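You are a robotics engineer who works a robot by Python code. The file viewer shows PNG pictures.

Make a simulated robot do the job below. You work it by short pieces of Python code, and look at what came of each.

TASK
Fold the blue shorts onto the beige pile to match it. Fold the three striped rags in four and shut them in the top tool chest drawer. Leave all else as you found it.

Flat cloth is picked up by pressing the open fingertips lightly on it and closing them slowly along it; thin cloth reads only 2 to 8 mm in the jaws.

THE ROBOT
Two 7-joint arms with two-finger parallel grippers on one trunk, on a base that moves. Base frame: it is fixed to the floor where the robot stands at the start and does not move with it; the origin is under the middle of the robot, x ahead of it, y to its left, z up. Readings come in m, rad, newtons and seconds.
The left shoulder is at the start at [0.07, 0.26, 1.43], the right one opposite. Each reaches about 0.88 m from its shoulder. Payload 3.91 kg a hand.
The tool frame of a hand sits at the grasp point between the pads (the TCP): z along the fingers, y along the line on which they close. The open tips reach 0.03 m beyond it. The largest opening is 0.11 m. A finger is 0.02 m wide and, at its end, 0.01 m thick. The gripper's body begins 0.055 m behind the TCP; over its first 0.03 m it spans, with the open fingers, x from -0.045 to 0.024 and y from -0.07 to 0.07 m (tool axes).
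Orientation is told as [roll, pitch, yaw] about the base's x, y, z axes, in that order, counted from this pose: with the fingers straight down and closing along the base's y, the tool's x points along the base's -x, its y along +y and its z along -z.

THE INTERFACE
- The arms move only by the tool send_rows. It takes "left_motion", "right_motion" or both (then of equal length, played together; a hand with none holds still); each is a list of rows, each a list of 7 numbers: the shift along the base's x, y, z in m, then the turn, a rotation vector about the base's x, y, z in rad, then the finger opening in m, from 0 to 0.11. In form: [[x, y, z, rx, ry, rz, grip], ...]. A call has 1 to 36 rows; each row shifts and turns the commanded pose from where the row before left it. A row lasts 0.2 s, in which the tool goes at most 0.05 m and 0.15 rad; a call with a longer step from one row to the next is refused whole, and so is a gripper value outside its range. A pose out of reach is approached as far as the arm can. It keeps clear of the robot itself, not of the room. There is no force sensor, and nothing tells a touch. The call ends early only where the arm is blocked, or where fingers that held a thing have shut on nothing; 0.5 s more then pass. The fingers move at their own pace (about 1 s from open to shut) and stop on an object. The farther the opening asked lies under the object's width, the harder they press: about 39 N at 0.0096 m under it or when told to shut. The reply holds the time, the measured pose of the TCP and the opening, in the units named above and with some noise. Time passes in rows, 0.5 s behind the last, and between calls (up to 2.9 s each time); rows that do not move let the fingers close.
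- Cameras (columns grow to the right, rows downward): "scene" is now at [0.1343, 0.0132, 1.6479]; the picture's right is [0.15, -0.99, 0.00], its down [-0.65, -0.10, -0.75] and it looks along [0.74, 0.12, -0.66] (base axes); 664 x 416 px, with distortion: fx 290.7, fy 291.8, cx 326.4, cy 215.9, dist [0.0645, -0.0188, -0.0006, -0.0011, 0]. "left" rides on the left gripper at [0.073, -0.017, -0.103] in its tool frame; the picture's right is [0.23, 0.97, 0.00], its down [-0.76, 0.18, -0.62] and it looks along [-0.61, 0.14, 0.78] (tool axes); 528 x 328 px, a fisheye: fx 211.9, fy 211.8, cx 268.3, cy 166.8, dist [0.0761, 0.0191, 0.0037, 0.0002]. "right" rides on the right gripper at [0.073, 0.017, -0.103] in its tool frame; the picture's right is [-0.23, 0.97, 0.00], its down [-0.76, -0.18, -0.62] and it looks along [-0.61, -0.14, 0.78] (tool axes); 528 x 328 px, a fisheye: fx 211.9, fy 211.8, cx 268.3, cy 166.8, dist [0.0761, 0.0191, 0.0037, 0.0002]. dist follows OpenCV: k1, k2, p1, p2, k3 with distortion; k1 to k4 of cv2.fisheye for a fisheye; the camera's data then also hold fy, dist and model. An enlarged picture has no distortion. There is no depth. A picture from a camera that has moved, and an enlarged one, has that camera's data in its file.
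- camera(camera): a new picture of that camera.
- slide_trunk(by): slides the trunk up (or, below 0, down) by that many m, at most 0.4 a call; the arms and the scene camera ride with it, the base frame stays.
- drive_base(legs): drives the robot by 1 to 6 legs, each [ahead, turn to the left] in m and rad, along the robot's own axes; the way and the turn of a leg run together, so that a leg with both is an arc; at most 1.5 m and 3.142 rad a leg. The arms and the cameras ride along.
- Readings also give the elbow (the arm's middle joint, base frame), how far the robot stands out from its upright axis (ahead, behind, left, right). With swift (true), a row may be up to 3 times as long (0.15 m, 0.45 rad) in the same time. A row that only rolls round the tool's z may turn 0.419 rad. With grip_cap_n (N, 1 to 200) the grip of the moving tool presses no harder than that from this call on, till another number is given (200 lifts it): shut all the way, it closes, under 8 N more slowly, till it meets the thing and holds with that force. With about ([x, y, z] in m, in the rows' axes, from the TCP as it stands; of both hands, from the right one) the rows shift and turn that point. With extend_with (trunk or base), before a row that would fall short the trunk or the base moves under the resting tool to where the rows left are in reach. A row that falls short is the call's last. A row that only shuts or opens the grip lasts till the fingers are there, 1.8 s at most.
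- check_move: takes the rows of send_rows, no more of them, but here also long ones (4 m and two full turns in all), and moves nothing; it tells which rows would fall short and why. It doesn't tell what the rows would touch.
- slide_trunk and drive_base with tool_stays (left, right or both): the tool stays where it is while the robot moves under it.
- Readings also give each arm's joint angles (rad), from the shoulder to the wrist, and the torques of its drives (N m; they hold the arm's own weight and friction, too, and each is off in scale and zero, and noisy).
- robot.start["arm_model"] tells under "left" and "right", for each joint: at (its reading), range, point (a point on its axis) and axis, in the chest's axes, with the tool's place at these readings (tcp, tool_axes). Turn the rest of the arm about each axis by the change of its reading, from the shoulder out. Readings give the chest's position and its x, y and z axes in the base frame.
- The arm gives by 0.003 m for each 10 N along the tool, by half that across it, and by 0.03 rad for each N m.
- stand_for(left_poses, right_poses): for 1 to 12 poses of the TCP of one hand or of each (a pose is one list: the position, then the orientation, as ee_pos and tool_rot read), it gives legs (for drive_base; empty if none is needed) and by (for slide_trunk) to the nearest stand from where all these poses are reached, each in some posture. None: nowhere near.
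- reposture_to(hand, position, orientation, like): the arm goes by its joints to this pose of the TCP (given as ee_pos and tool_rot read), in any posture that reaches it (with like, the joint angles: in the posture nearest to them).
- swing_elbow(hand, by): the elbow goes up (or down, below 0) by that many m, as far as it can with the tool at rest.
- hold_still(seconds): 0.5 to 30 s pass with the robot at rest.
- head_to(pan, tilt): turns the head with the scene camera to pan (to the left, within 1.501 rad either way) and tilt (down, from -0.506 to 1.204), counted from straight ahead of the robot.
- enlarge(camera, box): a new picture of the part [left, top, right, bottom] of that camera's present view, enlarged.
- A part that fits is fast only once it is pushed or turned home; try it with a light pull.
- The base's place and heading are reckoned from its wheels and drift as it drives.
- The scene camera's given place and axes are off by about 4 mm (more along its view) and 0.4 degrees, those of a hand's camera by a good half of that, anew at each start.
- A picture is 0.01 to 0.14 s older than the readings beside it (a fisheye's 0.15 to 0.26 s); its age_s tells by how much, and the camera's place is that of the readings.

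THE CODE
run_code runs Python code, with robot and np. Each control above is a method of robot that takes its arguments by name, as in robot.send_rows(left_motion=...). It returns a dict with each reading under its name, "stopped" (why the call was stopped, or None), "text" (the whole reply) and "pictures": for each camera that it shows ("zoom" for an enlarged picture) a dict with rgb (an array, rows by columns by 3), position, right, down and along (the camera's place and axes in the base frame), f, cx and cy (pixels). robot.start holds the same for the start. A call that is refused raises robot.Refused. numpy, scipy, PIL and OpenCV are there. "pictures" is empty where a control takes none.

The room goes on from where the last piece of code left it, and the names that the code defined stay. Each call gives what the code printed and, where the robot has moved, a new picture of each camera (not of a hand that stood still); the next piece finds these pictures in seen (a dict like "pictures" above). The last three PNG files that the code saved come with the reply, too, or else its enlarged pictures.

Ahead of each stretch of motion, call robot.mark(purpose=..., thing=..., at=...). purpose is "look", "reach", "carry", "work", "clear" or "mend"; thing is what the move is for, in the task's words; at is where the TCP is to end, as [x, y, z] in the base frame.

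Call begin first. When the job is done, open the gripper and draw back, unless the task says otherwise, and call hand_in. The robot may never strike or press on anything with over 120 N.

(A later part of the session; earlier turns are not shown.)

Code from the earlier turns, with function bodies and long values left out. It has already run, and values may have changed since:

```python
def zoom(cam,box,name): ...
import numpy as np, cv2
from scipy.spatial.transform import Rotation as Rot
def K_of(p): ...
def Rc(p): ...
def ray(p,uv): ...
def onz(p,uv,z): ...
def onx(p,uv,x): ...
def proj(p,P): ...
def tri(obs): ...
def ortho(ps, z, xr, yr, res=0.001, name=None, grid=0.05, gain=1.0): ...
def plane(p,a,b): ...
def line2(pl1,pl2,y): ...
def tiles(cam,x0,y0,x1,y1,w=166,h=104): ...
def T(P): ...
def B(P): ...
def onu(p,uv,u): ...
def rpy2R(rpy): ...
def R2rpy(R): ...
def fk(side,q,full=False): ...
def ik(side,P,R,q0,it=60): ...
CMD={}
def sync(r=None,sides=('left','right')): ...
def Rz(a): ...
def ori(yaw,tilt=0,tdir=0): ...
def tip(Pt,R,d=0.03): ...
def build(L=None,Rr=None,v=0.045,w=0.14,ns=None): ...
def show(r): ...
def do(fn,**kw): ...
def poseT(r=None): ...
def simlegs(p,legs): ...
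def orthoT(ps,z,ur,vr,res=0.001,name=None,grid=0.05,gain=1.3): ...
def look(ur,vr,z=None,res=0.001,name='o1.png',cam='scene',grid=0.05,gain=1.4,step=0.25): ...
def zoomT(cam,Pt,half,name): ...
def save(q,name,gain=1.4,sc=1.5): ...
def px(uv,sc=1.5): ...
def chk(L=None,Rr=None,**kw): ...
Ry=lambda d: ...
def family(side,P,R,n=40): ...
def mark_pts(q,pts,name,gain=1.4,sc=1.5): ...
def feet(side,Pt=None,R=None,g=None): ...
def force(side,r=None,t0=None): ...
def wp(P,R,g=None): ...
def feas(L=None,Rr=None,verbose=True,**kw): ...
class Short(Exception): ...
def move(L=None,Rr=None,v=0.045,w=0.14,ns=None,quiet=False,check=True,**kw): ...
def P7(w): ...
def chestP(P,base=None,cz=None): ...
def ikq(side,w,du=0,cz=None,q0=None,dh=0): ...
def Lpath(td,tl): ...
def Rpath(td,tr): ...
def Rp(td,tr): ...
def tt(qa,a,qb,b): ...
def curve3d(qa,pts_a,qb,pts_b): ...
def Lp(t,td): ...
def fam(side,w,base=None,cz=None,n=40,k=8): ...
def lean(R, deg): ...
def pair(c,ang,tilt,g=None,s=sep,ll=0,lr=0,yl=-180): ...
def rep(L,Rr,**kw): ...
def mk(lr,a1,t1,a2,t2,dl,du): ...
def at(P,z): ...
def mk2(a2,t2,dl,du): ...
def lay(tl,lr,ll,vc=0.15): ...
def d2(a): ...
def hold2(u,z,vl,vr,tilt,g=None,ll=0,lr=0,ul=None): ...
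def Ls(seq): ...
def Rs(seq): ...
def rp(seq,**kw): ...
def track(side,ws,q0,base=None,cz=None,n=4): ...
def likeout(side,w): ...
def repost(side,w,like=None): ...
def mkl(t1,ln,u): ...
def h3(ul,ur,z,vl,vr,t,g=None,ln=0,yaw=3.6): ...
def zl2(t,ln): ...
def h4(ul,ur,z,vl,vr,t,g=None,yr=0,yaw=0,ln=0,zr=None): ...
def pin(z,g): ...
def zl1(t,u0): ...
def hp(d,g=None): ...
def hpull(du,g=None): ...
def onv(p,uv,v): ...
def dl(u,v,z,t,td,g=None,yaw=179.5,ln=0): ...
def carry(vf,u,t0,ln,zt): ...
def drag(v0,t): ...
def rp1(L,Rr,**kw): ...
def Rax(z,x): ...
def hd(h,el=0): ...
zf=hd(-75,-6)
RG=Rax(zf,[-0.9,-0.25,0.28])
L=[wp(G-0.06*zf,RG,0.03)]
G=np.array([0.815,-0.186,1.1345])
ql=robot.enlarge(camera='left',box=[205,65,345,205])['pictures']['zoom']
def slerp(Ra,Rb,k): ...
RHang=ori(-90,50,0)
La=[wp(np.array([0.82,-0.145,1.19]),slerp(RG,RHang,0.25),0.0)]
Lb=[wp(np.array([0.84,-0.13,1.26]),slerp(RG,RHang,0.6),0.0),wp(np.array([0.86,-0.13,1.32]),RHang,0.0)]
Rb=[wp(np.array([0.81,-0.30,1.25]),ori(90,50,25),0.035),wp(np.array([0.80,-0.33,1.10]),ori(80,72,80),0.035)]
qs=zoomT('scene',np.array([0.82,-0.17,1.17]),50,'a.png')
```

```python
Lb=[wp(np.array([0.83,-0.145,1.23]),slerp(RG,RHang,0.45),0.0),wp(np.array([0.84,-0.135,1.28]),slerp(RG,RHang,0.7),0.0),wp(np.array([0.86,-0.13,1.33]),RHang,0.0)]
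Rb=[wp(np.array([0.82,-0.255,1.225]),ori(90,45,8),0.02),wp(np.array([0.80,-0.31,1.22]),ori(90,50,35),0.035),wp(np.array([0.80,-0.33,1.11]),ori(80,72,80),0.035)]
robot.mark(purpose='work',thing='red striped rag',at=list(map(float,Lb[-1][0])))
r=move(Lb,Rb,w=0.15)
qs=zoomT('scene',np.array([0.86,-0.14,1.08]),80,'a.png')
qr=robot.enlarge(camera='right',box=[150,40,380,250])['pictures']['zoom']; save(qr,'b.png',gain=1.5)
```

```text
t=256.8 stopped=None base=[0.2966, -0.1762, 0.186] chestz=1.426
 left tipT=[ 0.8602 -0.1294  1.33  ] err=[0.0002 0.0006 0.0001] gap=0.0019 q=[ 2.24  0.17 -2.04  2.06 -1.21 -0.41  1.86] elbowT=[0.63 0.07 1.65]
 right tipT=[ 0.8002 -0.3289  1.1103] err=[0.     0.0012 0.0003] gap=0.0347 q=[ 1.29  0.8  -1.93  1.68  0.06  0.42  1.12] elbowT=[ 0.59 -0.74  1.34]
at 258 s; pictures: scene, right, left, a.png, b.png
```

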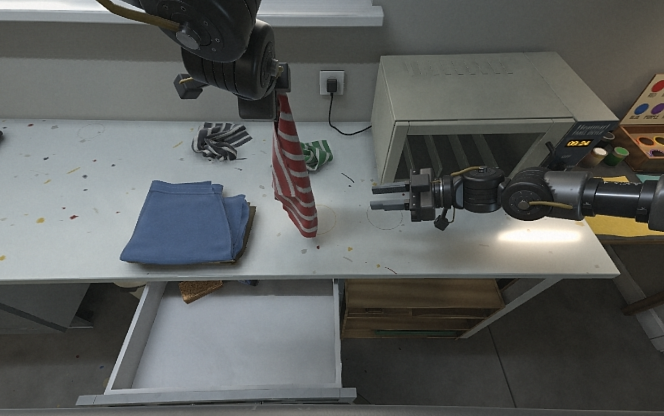

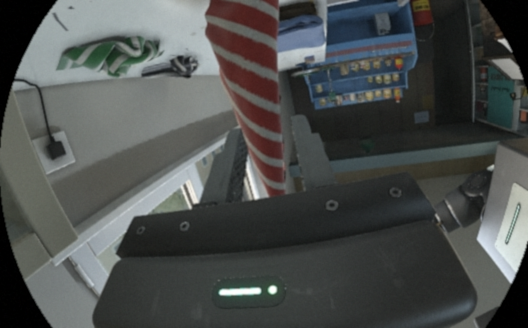

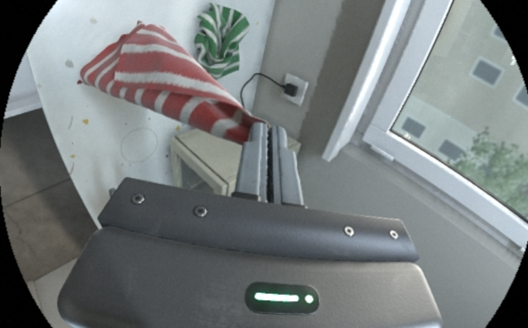

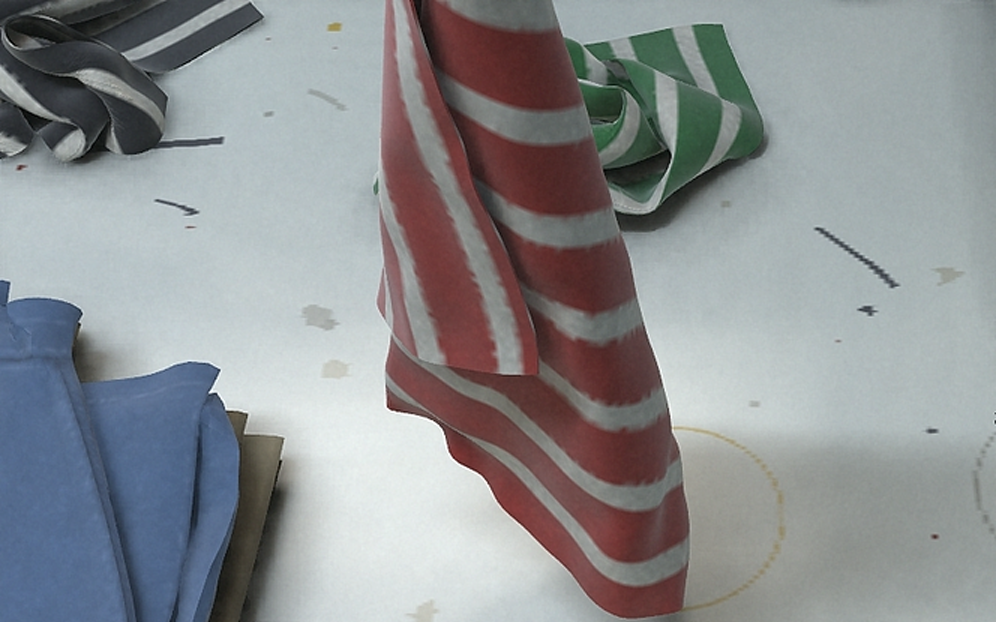

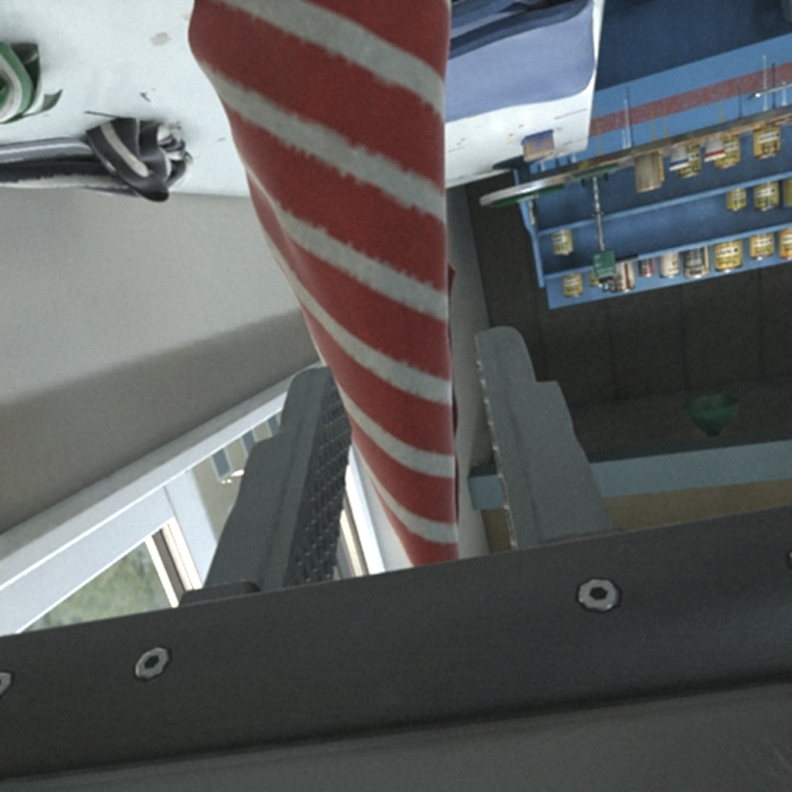

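```python
c=tt(qs,(537,374),qr,(452,265))
ql=robot.enlarge(camera='left',box=[70,10,290,160])['pictures']['zoom']; save(ql,'c.png',gain=1.3)
qr2=robot.enlarge(camera='right',box=[240,70,320,170])['pictures']['zoom']; save(qr2,'b.png',gain=1.8)
qs2=zoomT('scene',c,35,'a.png')
```

```text
[ 0.817  -0.1597  1.0917] miss 0.0048
at 260 s; pictures: c.png, b.png, a.png
```

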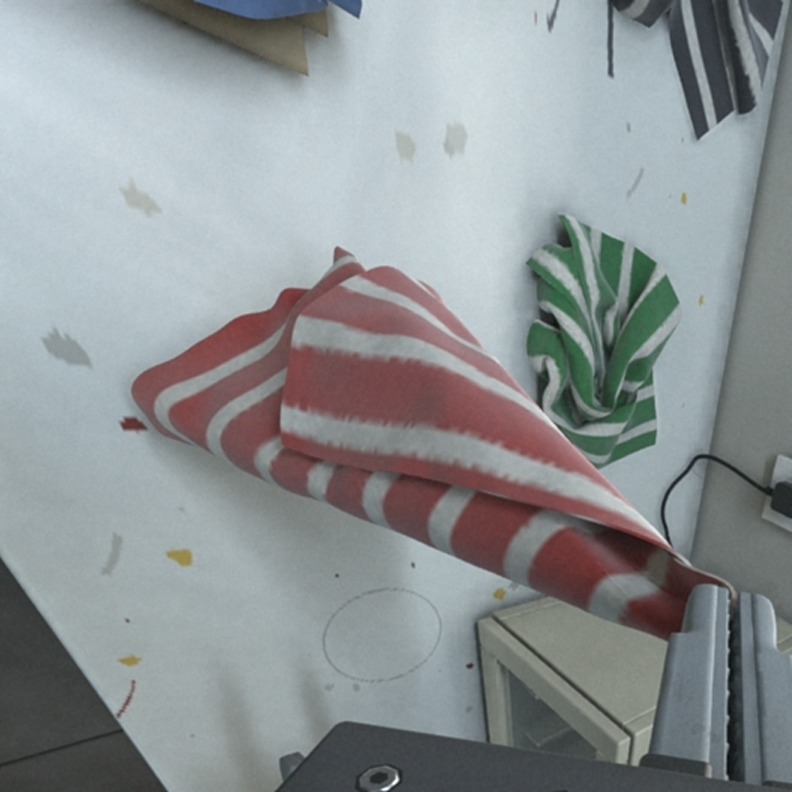

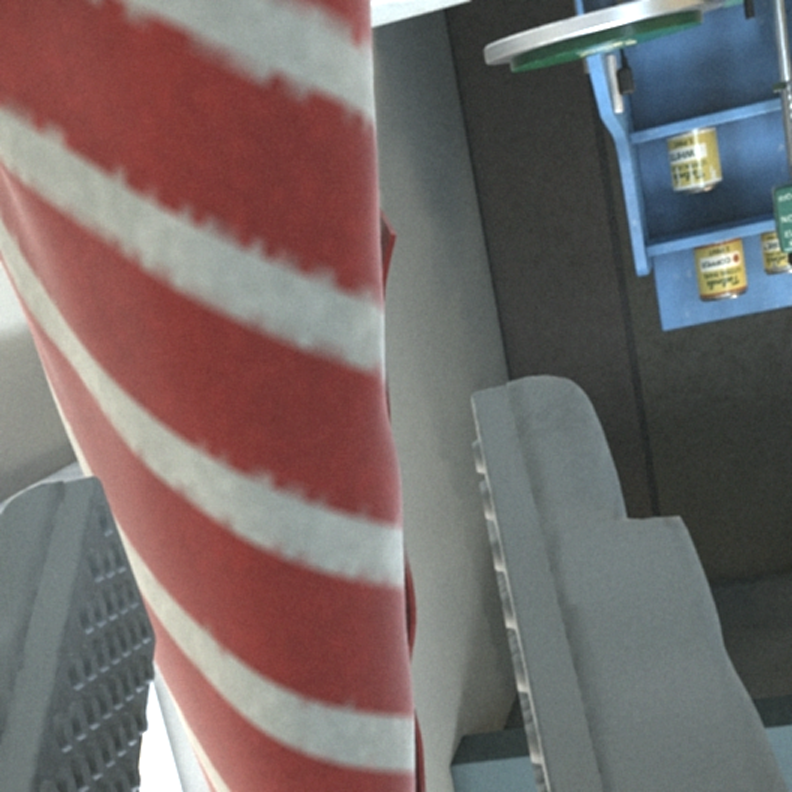

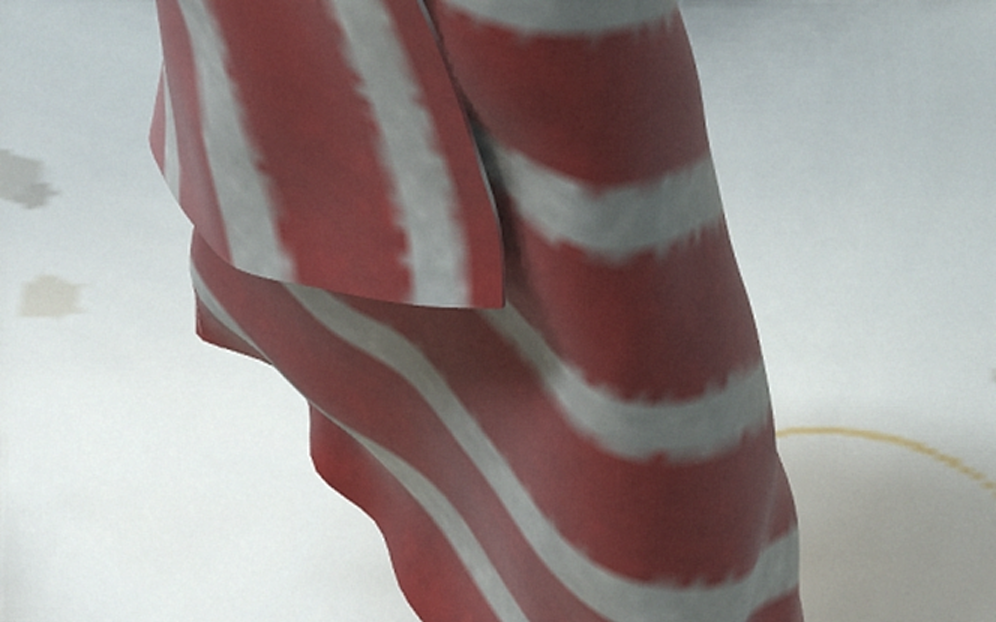

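```python
c=tt(qs2,(503,306),qr2,(396,236))
c=tt(qs2,(503,306),ql,(282,446))
tt(ql,(282,446),qr2,(396,236))
print('bottom edge'); tt(qs2,(412,304),ql,(283,406)); tt(qs2,(296,282),ql,(293,346));tt(qs2,(232,268),ql,(298,316))
print('roll silhouette from right cam x scene stripes')
for p in [(384,300),(384,370),(402,525),(402,585)]:
    # ray from the right camera
    print(p,[T(onz(qr2,px(p),z)).round(3) for z in (1.08,1.10,1.12)])
print('stripe curves')
curve3d(qs2,[(500,150),(540,172),(600,190),(660,180),(708,150)],ql,[(392,470),(385,490),(383,510),(390,526)])
curve3d(qs2,[(520,305),(560,365),(600,395),(660,403),(720,390),(755,365)],ql,[(335,462),(328,475),(325,490),(328,502)])
```

```text
[ 0.8189 -0.1593  1.0931] miss 0.0005
[ 0.8219 -0.1593  1.0904] miss 0.0010
[ 0.8202 -0.1583  1.0934] miss 0.0027
bottom edge
[ 0.8276 -0.1435  1.0846] miss 0.0020
[ 0.8402 -0.1214  1.0749] miss 0.0013
[ 0.8455 -0.1097  1.0726] miss 0.0017
roll silhouette from right cam x scene stripes
(384, 300) [array([ 0.75 , -0.509,  1.08 ]), array([ 0.811, -0.219,  1.1  ]), array([0.872, 0.07 , 1.12 ])]
(384, 370) [array([ 0.753, -0.495,  1.08 ]), array([ 0.792, -0.315,  1.1  ]), array([ 0.831, -0.135,  1.12 ])]
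(402, 525) [array([ 0.755, -0.485,  1.08 ]), array([ 0.776, -0.39 ,  1.1  ]), array([ 0.798, -0.296,  1.12 ])]
(402, 585) [array([ 0.755, -0.483,  1.08 ]), array([ 0.774, -0.403,  1.1  ]), array([ 0.792, -0.324,  1.12 ])]
stripe curves
(500, 150) [ 0.8565 -0.1626  1.1002] 0.0087
(540, 172) [ 0.8618 -0.1678  1.0877] 0.008
(600, 190) [ 0.8697 -0.1755  1.0714] 0.006
(660, 180) [ 0.8771 -0.1828  1.0609] 0.0018
(708, 150) [ 0.8644 -0.1915  1.0811] 0.0
(520, 305) [ 0.8392 -0.1653  1.0787] 0.0082
(560, 365) [ 0.8442 -0.1715  1.058 ] 0.0098
(600, 395) [ 0.849  -0.1771  1.043 ] 0.0094
(660, 403) [ 0.8558 -0.1849  1.0281] 0.0063
(720, 390) [ 0.8622 -0.1922  1.0183] 0.0017
(755, 365) [ 0.8502 -0.1986  1.0387] 0.0
at 260 s; pictures: none, as the robot has not moved
```

```python
zf=hd(50,-14); RG2=Rax(zf,[-0.15,-0.05,-1])
C=np.array([0.820,-0.159,1.092])
n=np.array([np.sin(np.radians(50)),-np.cos(np.radians(50)),0])   # to the far/right side
G=C+np.array([0,0,0.012])+0.022*zf-0.006*n
print(G)
Rr=[wp(G-0.065*zf,RG2,0.026)]
print(rp1(None,Rr+[wp(G,RG2,0.026)]))
robot.mark(purpose='reach',thing='red striped rag',at=list(map(float,tip(G,RG2))))
r=move(None,Rr)
qr=robot.enlarge(camera='right',box=[190,60,330,200])['pictures']['zoom']; mark_pts(qr,feet('right',G)+[B(C)],'b.png',gain=1.6)
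qs=zoomT('scene',C,35,'a.png'); mark_pts(qs,feet('right',G),'a.png')
```

```text
[ 0.8291 -0.1388  1.0987]
every row is in reach
t=262.7 stopped=None base=[0.2966, -0.1762, 0.186] chestz=1.425
 left tipT=[ 0.8605 -0.1294  1.3299] err=[0.0005 0.0006 0.    ] gap=0.0019 q=[ 2.24  0.18 -2.04  2.05 -1.21 -0.4   1.85] elbowT=[0.63 0.07 1.65]
 right tipT=[ 0.7882 -0.1862  1.1155] err=[-0.0004  0.0008  0.0012] gap=0.0248 q=[ 1.01  0.51 -1.79  1.96  0.4  -0.57  1.05] elbowT=[ 0.61 -0.65  1.24]
at 264 s; pictures: scene, right, b.png, a.png
```

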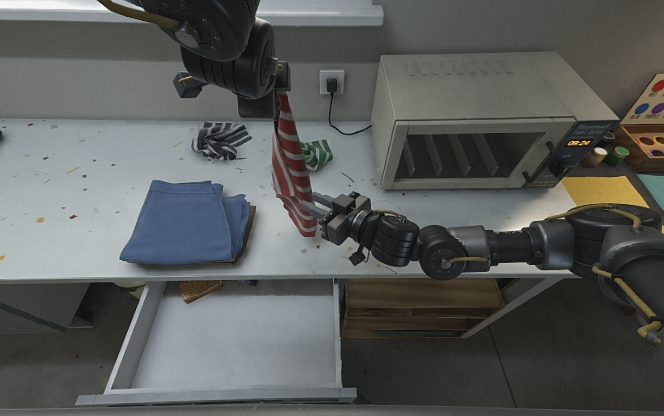

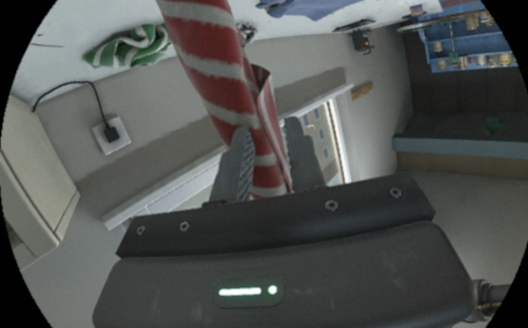

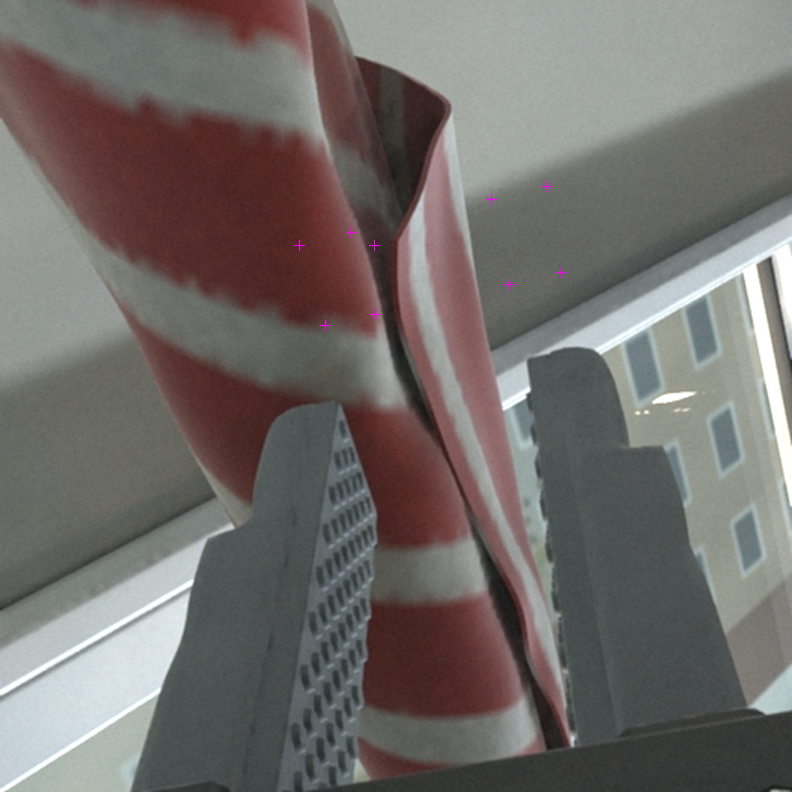

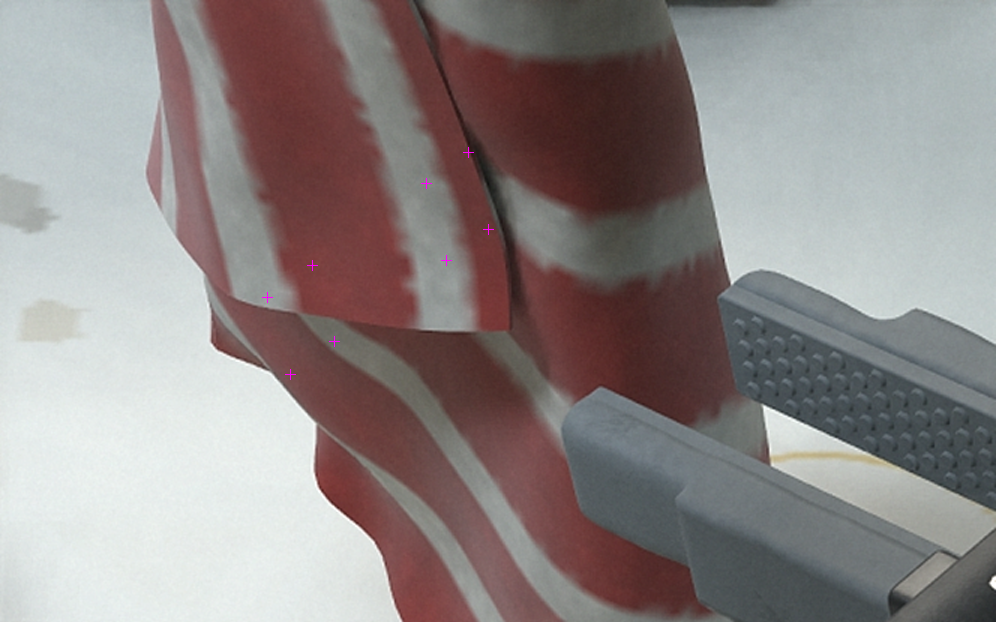

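```python
def intool(side,Pt):
    R=CMD[side][1]; return R.T@(B(np.array(Pt))-CMD[side][0])-np.array([0,0,0.03])
C=tt(qs,(510,330),qr,(398,238)); print(intool('right',C).round(4))
for a,b in [((420,330),(415,202)),((300,314),(437,140))]:
    print(intool('right',tt(qs,a,qr,b)).round(4))
def raytool(side,q,p,zs):
    R=CMD[side][1]; o=R.T@(np.array(q['position'])-CMD[side][0])-np.array([0,0,0.03])
    u=px(p); d=np.array(q['right'])*(u[0]-q['cx'])/q['f']+np.array(q['down'])*(u[1]-q['cy'])/q['f']+np.array(q['along']); d=R.T@d
    return [ (o+d*(z-o[2])/d[2]).round(4) for z in zs]
for p in [(398,238),(398,320),(412,390),(345,190),(362,240),(383,325),(403,400),(340,403),(376,520),(528,360)]: print(p,raytool('right',qr,p,(0,0.04)))
```

```text
[ 0.817  -0.159   1.0929] miss 0.0047
[ 0.0109 -0.0046  0.0439]
[ 0.8229 -0.1447  1.0882] miss 0.0005
[ 0.0122 -0.      0.0593]
[ 0.8342 -0.123   1.0797] miss 0.0008
[0.0152 0.005  0.0845]
(398, 238) [array([0.0265, 0.0028, 0.    ]), array([ 0.0133, -0.002 ,  0.04  ])]
(398, 320) [array([0.0163, 0.0001, 0.    ]), array([ 0.    , -0.0055,  0.04  ])]
(412, 390) [array([ 0.0063, -0.0006,  0.    ]), array([-0.013 , -0.0064,  0.04  ])]
(345, 190) [array([ 0.0336, -0.0019,  0.    ]), array([ 0.0225, -0.0081,  0.04  ])]
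(362, 240) [array([ 0.0273, -0.0016,  0.    ]), array([ 0.0143, -0.0077,  0.04  ])]
(383, 325) [array([ 0.0161, -0.0019,  0.    ]), array([-0.0003, -0.0082,  0.04  ])]
(403, 400) [array([ 0.0051, -0.0021,  0.    ]), array([-0.0145, -0.0084,  0.04  ])]
(340, 403) [array([ 0.0067, -0.0106,  0.    ]), array([-0.0125, -0.0194,  0.04  ])]
(376, 520) [array([-0.0127, -0.0109,  0.    ]), array([-0.0377, -0.0198,  0.04  ])]
(528, 360) [array([0.007 , 0.0154, 0.    ]), array([-0.0121,  0.0144,  0.04  ])]
at 264 s; pictures: none, as the robot has not moved
```

```python
print('stripe at corner level, lower edge')
curve3d(qs,[(520,240),(545,262),(580,279),(620,283),(660,275),(700,260),(718,248)],qr,[(95,240),(130,262),(180,288),(250,313),(320,330),(380,335)])
print('upper edge')
curve3d(qs,[(500,178),(540,203),(580,214),(620,218),(660,207),(700,185)],qr,[(118,300),(160,338),(220,365),(280,388),(340,402),(403,405)])
print('next lower stripe upper edge')
curve3d(qs,[(512,333),(540,375),(570,405),(700,420),(745,400)],qr,[(0,45),(60,78),(130,100),(220,113),(290,135),(325,148)])
curve3d(qs,[(512,333),(540,375),(475,335),(520,375)],qr,[(325,148),(350,185),(375,205),(395,215)])
```

```text
stripe at corner level, lower edge
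(520, 240) [ 0.8286 -0.1626  1.1048] 0.0
(545, 262) [ 0.8249 -0.1668  1.1036] 0.0
(580, 279) [ 0.823  -0.1725  1.1015] 0.0
(620, 283) [ 0.8256 -0.1787  1.0974] 0.0
(660, 275) [ 0.8327 -0.1848  1.0911] 0.0
(700, 260) [ 0.8458 -0.1906  1.0796] 0.0
(718, 248) [ 0.8489 -0.1924  1.0779] 0.0014
upper edge
(500, 178) [ 0.8299 -0.1604  1.1186] 0.0
(540, 203) [ 0.8267 -0.1669  1.1161] 0.0
(580, 214) [ 0.827  -0.1731  1.113 ] 0.0
(620, 218) [ 0.83   -0.1792  1.1086] 0.0
(660, 207) [ 0.8394 -0.185   1.1006] 0.0
(700, 185) [ 0.8547 -0.1896  1.0879] 0.0013
next lower stripe upper edge
(512, 333) [ 0.8379 -0.1579  1.0695] 0.0
(540, 375) [ 0.8267 -0.1634  1.0718] 0.0
(570, 405) [ 0.82   -0.1689  1.0721] 0.0
(700, 420) [ 0.8251 -0.1904  1.0614] 0.0
(745, 400) [ 0.8387 -0.1974  1.0499] 0.0
(512, 333) [ 0.8249 -0.1582  1.0829] 0.0021
(540, 375) [ 0.817  -0.1639  1.0824] 0.0012
(475, 335) [ 0.8259 -0.1534  1.0836] 0.0
(520, 375) [ 0.8184 -0.1613  1.082 ] 0.0001
at 264 s; pictures: none, as the robot has not moved
```

```python
def toolpt(side,d):
    R=CMD[side][1]; return T(CMD[side][0]+R@(np.array(d,float)+np.array([0,0,0.03])))
G1=toolpt('right',[0.004,0.002,0.039])
r=move(None,[wp(G1,RG2,0.026)],v=0.02)
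qr=robot.enlarge(camera='right',box=[210,80,310,180])['pictures']['zoom']; save(qr,'b.png',gain=1.6)
qs=zoomT('scene',C,25,'a.png')
```

```text
t=264.6 stopped=None base=[0.2966, -0.1762, 0.186] chestz=1.425
 left tipT=[ 0.8599 -0.1302  1.3303] err=[ 0.0001 -0.0003  0.0004] gap=0.0019 q=[ 2.24  0.18 -2.04  2.05 -1.21 -0.4   1.85] elbowT=[0.63 0.07 1.65]
 right tipT=[ 0.8097 -0.1567  1.1019] err=[-0.0009  0.0005  0.0008] gap=0.0248 q=[ 1.    0.41 -1.77  1.82  0.37 -0.54  1.09] elbowT=[ 0.62 -0.61  1.23]
at 266 s; pictures: scene, right, b.png, a.png
```

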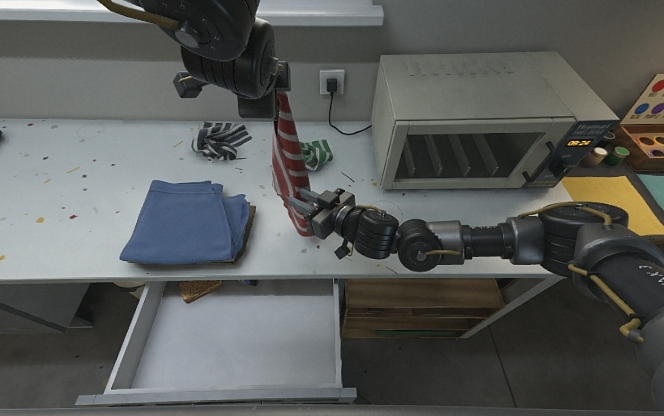

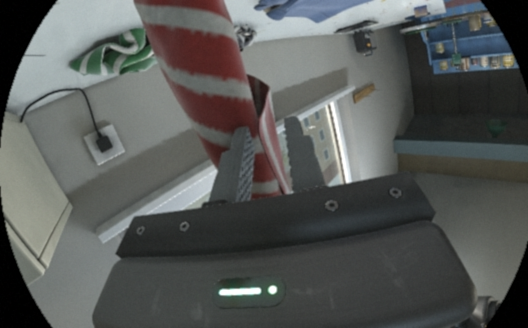

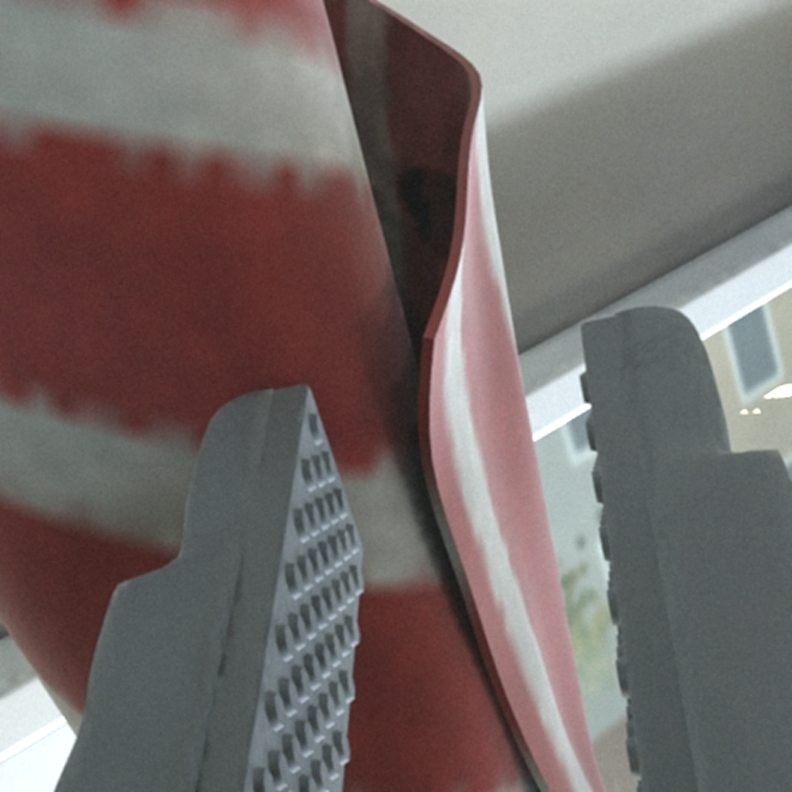

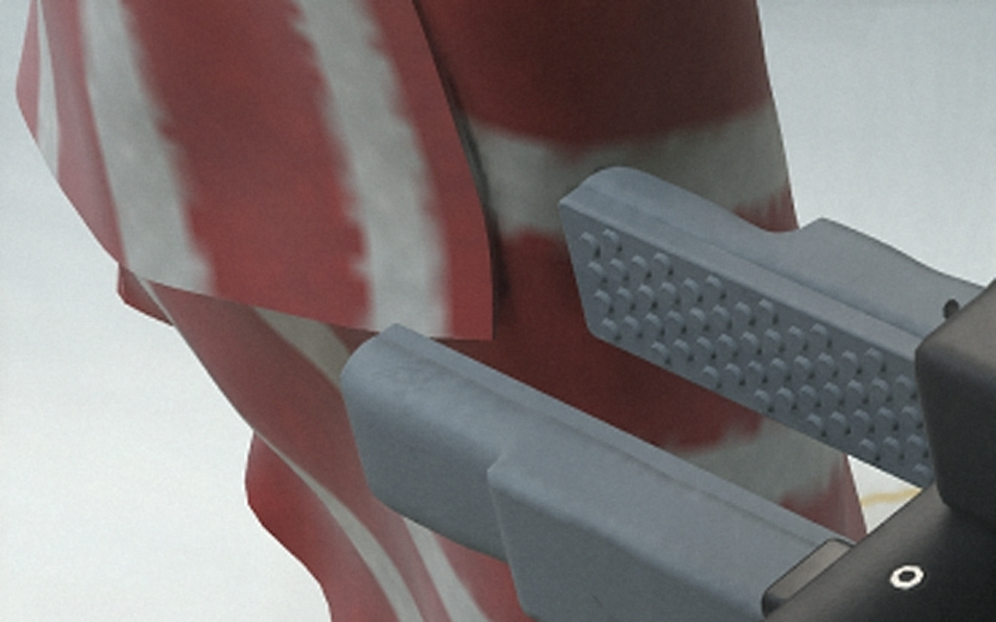

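```python
C=tt(qs,(492,339),qr,(428,337)); print(intool('right',C).round(4))
F=tt(qs,(592,335),qr,(307,387)); print('finger low corner',intool('right',F).round(4))
F=tt(qs,(560,205),qr,(363,550)); print('finger up corner',intool('right',F).round(4))
print(intool('right',tt(qs,(378,330),qr,(458,245))).round(4))
curve3d(qs,[(492,300),(490,240),(478,170),(450,100)],qr,[(428,337),(423,410),(428,470),(450,540),(475,620)])
curve3d(qs,[(505,235),(540,238),(560,250)],qr,[(330,468),(380,468),(400,455),(415,445)])
```

```text
[ 0.8131 -0.1559  1.0933] miss 0.0055
[ 0.007  -0.0016  0.0046]
[ 0.8154 -0.1683  1.0925] miss 0.0032
finger low corner [ 0.0088 -0.0116 -0.003 ]
[ 0.82   -0.1654  1.1105] miss 0.0037
finger up corner [-0.0099 -0.0117 -0.0023]
[ 0.8195 -0.142   1.0877] miss 0.0043
[0.0091 0.0022 0.0203]
(492, 300) [ 0.8115 -0.1591  1.1052] 0.0
(490, 240) [ 0.8108 -0.1599  1.1167] 0.0
(478, 170) [ 0.8159 -0.1575  1.1217] 0.0014
(450, 100) [ 0.8227 -0.1533  1.125 ] 0.0026
(505, 235) [ 0.8233 -0.1597  1.1029] 0.0
(540, 238) [ 0.8226 -0.163   1.1022] 0.001
(560, 250) [ 0.8208 -0.165   1.1018] 0.0016
at 266 s; pictures: none, as the robot has not moved
```

```python
G1=toolpt('right',[0.0,0.0055,0.0]); G2=toolpt('right',[0.0,0.006,0.013])
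r=move(None,[wp(G1,RG2,0.026),wp(G2,RG2,0.026)],v=0.007)
qr=robot.enlarge(camera='right',box=[210,80,310,180])['pictures']['zoom']; save(qr,'b.png',gain=1.6)
qs=zoomT('scene',C,25,'a.png')
```

```text
t=267.1 stopped=None base=[0.2966, -0.1762, 0.186] chestz=1.426
 left tipT=[ 0.8604 -0.1295  1.3298] err=[ 0.0005  0.0005 -0.0001] gap=0.0019 q=[ 2.24  0.18 -2.04  2.06 -1.21 -0.41  1.85] elbowT=[0.63 0.07 1.65]
 right tipT=[ 0.8137 -0.1426  1.0996] err=[-0.0006  0.001   0.0011] gap=0.0248 q=[ 1.    0.38 -1.77  1.78  0.37 -0.54  1.1 ] elbowT=[ 0.63 -0.6   1.23]
at 268 s; pictures: scene, right, b.png, a.png
```

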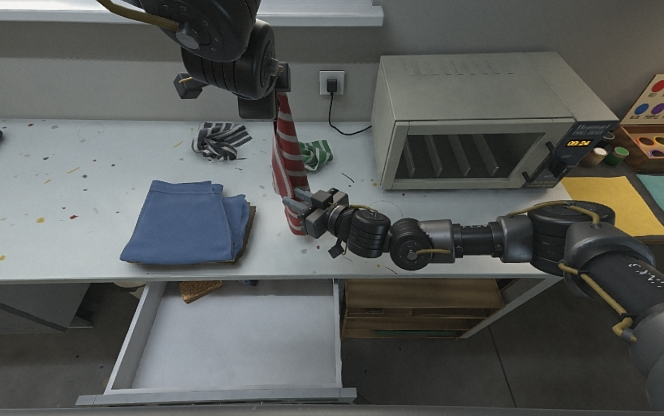

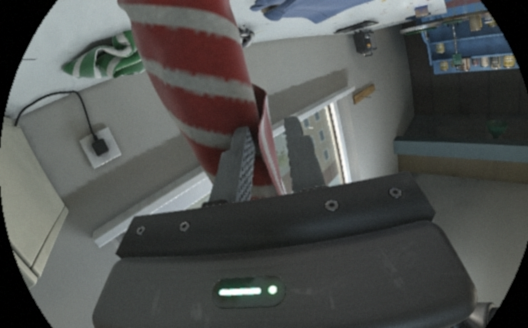

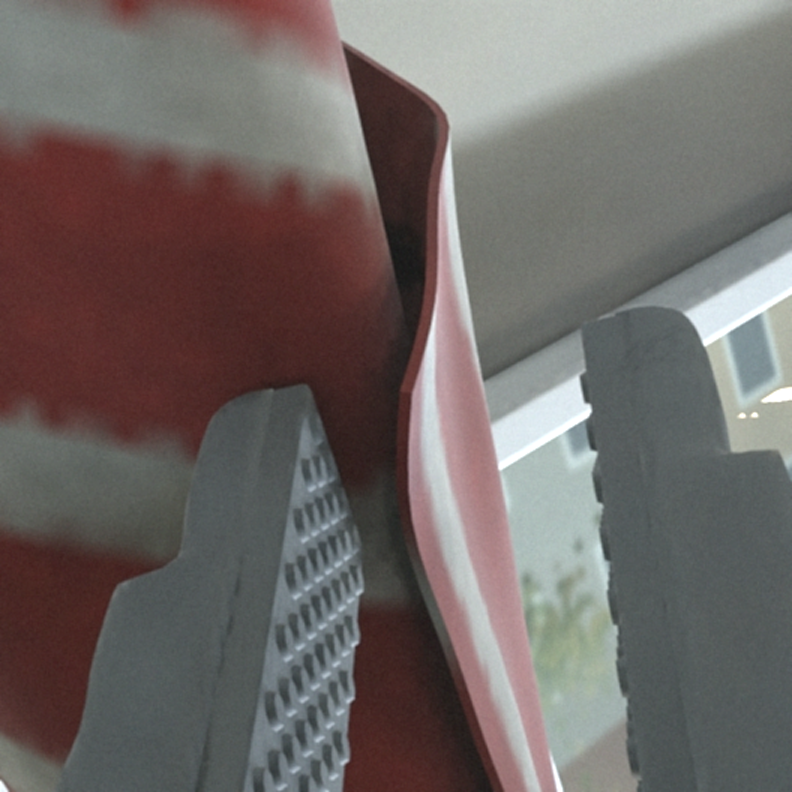

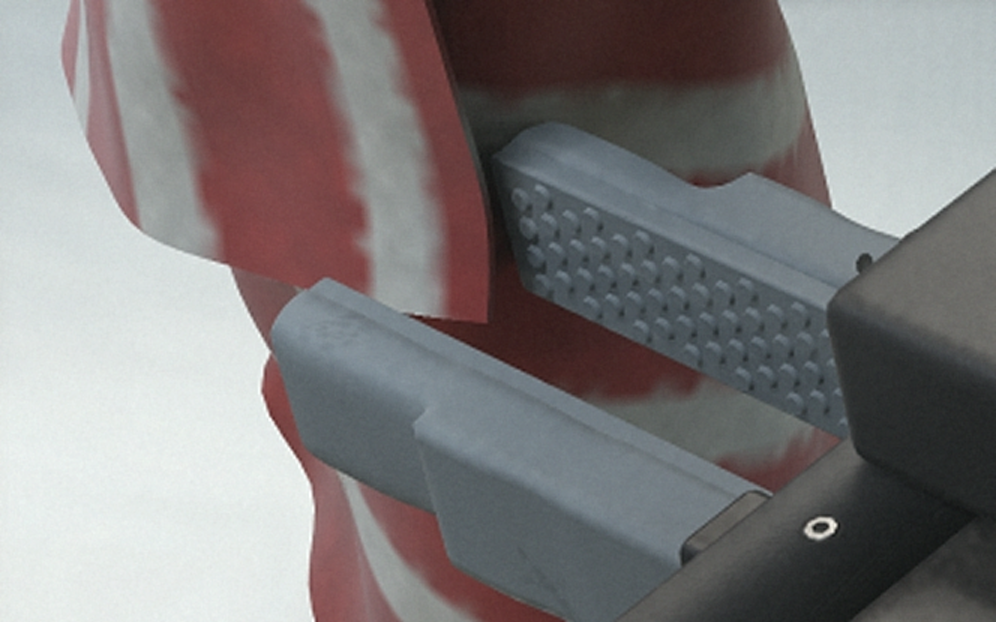

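```python
C=tt(qs,(487,321),qr,(405,390)); print(intool('right',C).round(4))
G2=toolpt('right',[0.001,-0.001,0.022])
r=move(None,[wp(G2,RG2,0.026)],v=0.011)
qr=robot.enlarge(camera='right',box=[210,80,310,180])['pictures']['zoom']; save(qr,'b.png',gain=1.6)
qs=zoomT('scene',C,25,'a.png')
```

```text
[ 0.8119 -0.1511  1.0931] miss 0.0040
[ 0.0068 -0.0036 -0.0056]
t=269.4 stopped=None base=[0.2966, -0.1762, 0.186] chestz=1.426
 left tipT=[ 0.8604 -0.1294  1.3299] err=[0.0004 0.0006 0.    ] gap=0.0019 q=[ 2.24  0.18 -2.04  2.06 -1.21 -0.41  1.85] elbowT=[0.63 0.07 1.65]
 right tipT=[ 0.8279 -0.1272  1.0925] err=[-0.0005  0.0009  0.0004] gap=0.0248 q=[ 1.    0.33 -1.76  1.7   0.34 -0.51  1.13] elbowT=[ 0.63 -0.58  1.22]
at 271 s; pictures: scene, right, b.png, a.png
```

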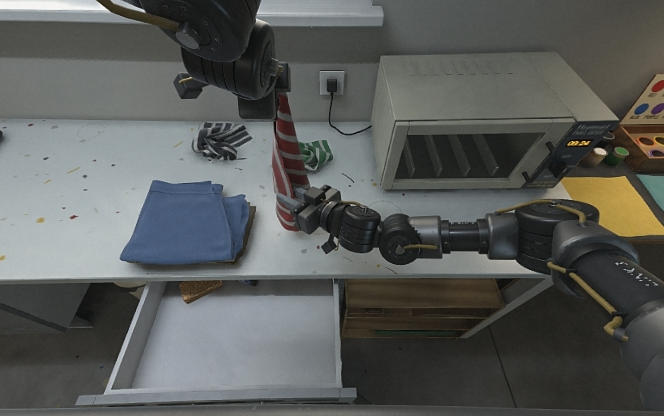

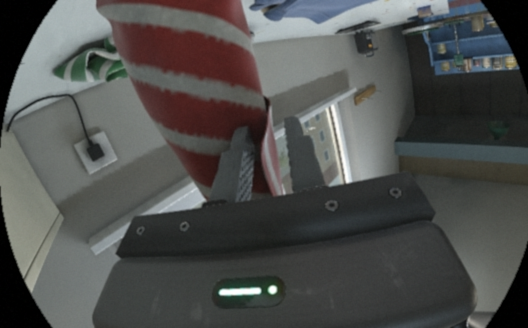

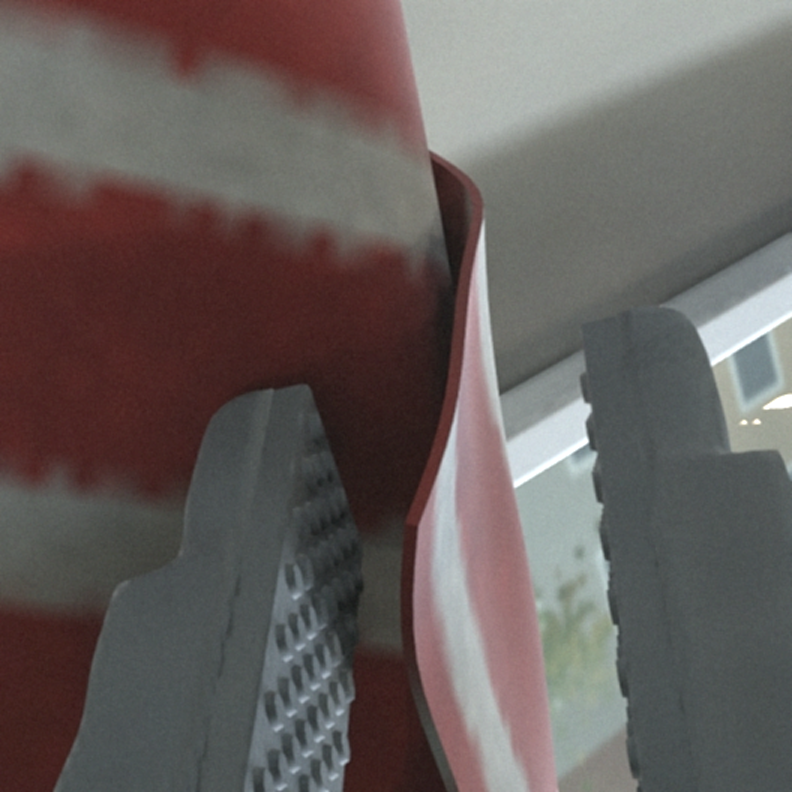

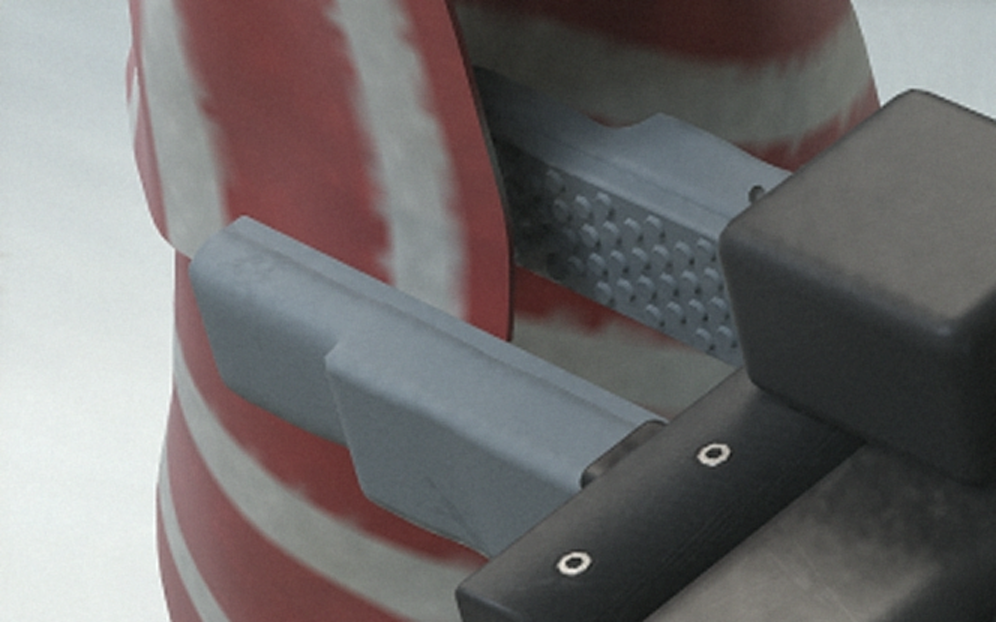

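```python
G3=toolpt('right',[0.0,0.0,-0.001])
r=move(None,[wp(G3,RG2,0.0)])
G4=np.array([0.79,-0.20,1.125])
r=move(None,[wp(G4,slerp(RG2,ori(90,45,0),0.2),0.0)])
qr=robot.enlarge(camera='right',box=[190,60,330,200])['pictures']['zoom']; save(qr,'b.png',gain=1.6)
qs=zoomT('scene',np.array([0.82,-0.16,1.15]),70,'a.png')
```

```text
t=273.2 stopped=None base=[0.2966, -0.1762, 0.186] chestz=1.426
 left tipT=[ 0.8603 -0.1295  1.33  ] err=[0.0004 0.0005 0.0001] gap=0.0019 q=[ 2.24  0.18 -2.04  2.06 -1.21 -0.41  1.85] elbowT=[0.63 0.07 1.65]
 right tipT=[ 0.8274 -0.1282  1.093 ] err=[-0.0004  0.0006  0.0007] gap=0.0019 q=[ 1.    0.33 -1.76  1.7   0.34 -0.51  1.13] elbowT=[ 0.63 -0.58  1.22]
t=274.7 stopped=None base=[0.2966, -0.1762, 0.186] chestz=1.426
 left tipT=[ 0.8601 -0.1296  1.3299] err=[0.0002 0.0004 0.    ] gap=0.0019 q=[ 2.23  0.18 -2.04  2.06 -1.21 -0.41  1.86] elbowT=[0.63 0.07 1.65]
 right tipT=[ 0.7896 -0.1994  1.1254] err=[-0.0005  0.0005  0.0003] gap=0.0019 q=[ 1.18  0.51 -1.81  2.05  0.12 -0.8   1.13] elbowT=[ 0.64 -0.65  1.29]
at 276 s; pictures: scene, right, b.png, a.png
```

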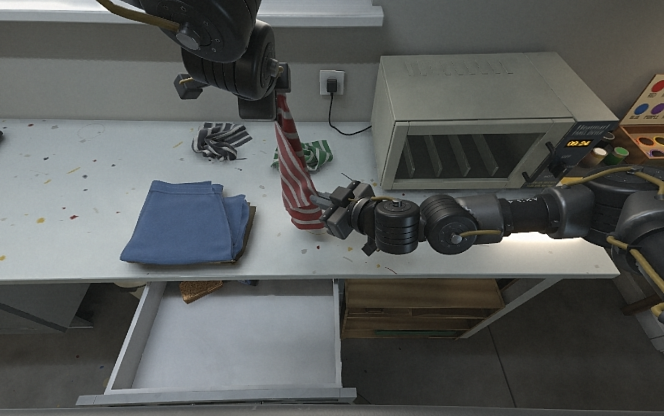

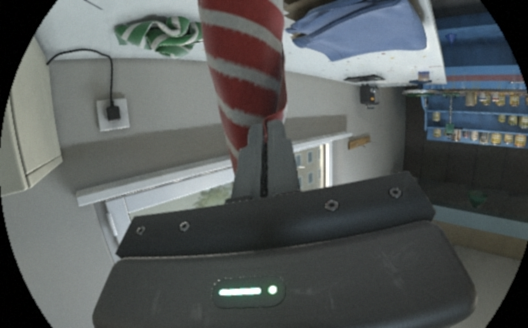

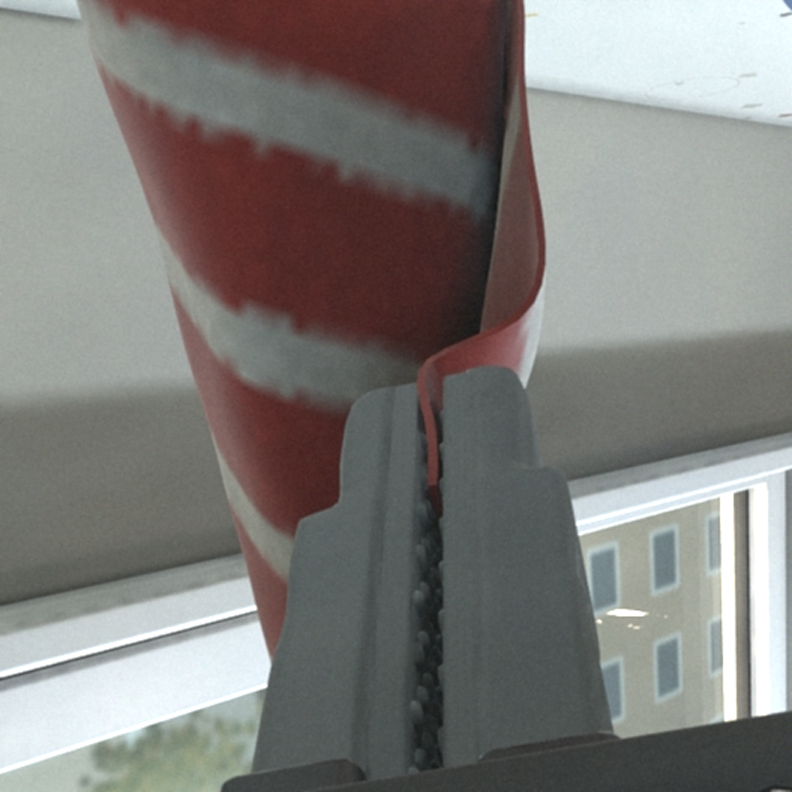

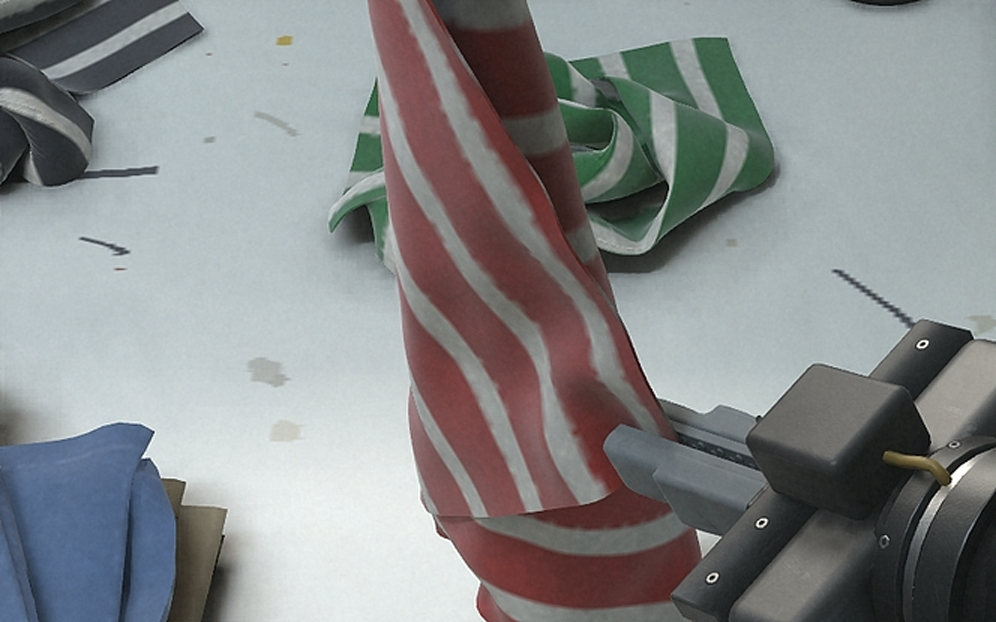

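```python
Rcur=CMD['right'][1]; RHr=ori(90,50,0)
Lb=[wp(np.array([0.86,-0.11,1.32]),RHang,0.0),wp(np.array([0.865,-0.085,1.30]),RHang,0.0),wp(np.array([0.87,-0.08,1.285]),RHang,0.0)]
Rb=[wp(np.array([0.81,-0.24,1.17]),slerp(Rcur,RHr,0.35),0.0),wp(np.array([0.85,-0.285,1.23]),slerp(Rcur,RHr,0.7),0.0),wp(np.array([0.87,-0.305,1.285]),RHr,0.0)]
print(rp1(Lb,Rb))
robot.mark(purpose='work',thing='red striped rag',at=list(map(float,Rb[-1][0])))
r=move(Lb,Rb,v=0.035)
qs=zoomT('scene',np.array([0.87,-0.19,1.13]),110,'a.png')
```

```text
every row is in reach
t=279.9 stopped=None base=[0.2966, -0.1762, 0.186] chestz=1.425
 left tipT=[ 0.8707 -0.0784  1.2844] err=[ 0.0005  0.0017 -0.0005] gap=0.0019 q=[ 2.14  0.3  -2.11  2.1  -1.15 -0.56  1.76] elbowT=[0.65 0.12 1.61]
 right tipT=[ 0.8698 -0.3041  1.2857] err=[-0.0004  0.0009  0.0007] gap=0.0019 q=[ 2.11  0.09 -2.04  1.98 -1.24 -0.5   1.89] elbowT=[ 0.66 -0.5   1.61]
at 281 s; pictures: scene, right, left, a.png
```

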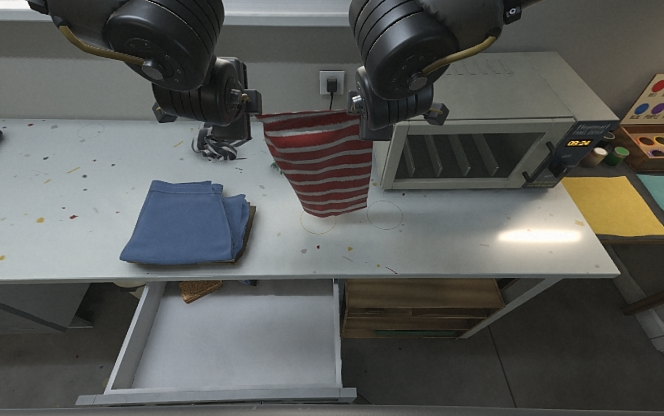

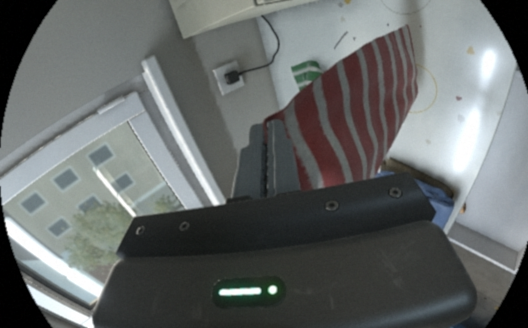

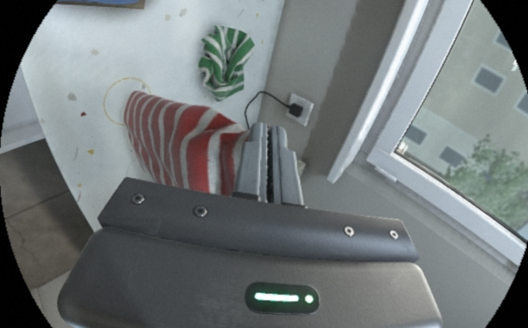

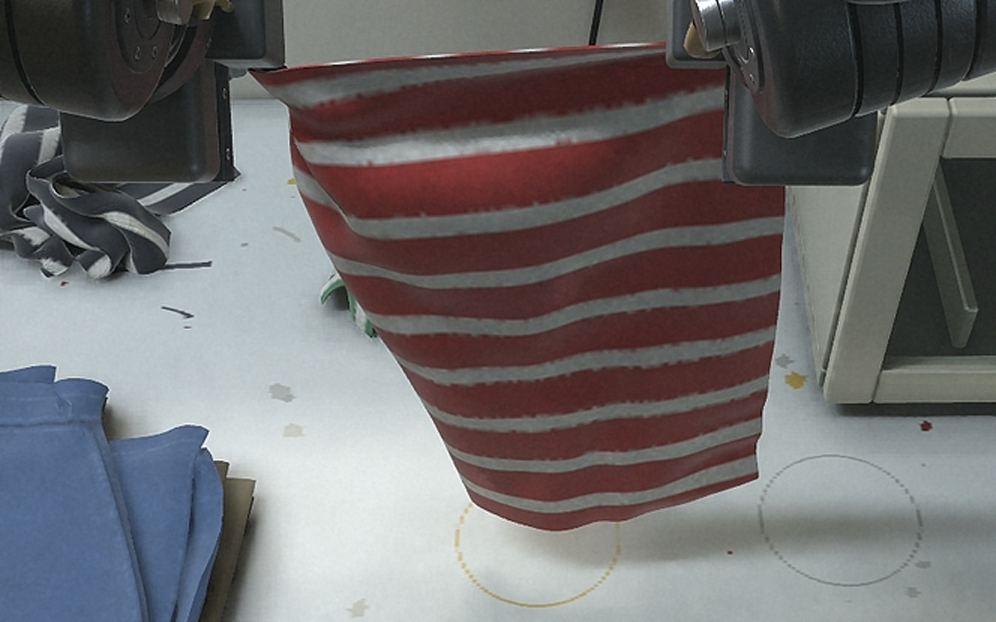

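```python
ql=robot.enlarge(camera='left',box=[110,50,290,230])['pictures']['zoom']; save(ql,'b.png',gain=1.4)
qr=robot.enlarge(camera='right',box=[240,15,430,205])['pictures']['zoom']; save(qr,'c.png',gain=1.5)
qs2=zoomT('scene',np.array([0.87,-0.11,1.25]),45,'a.png')
```

```text
at 281 s; pictures: b.png, c.png, a.png
```

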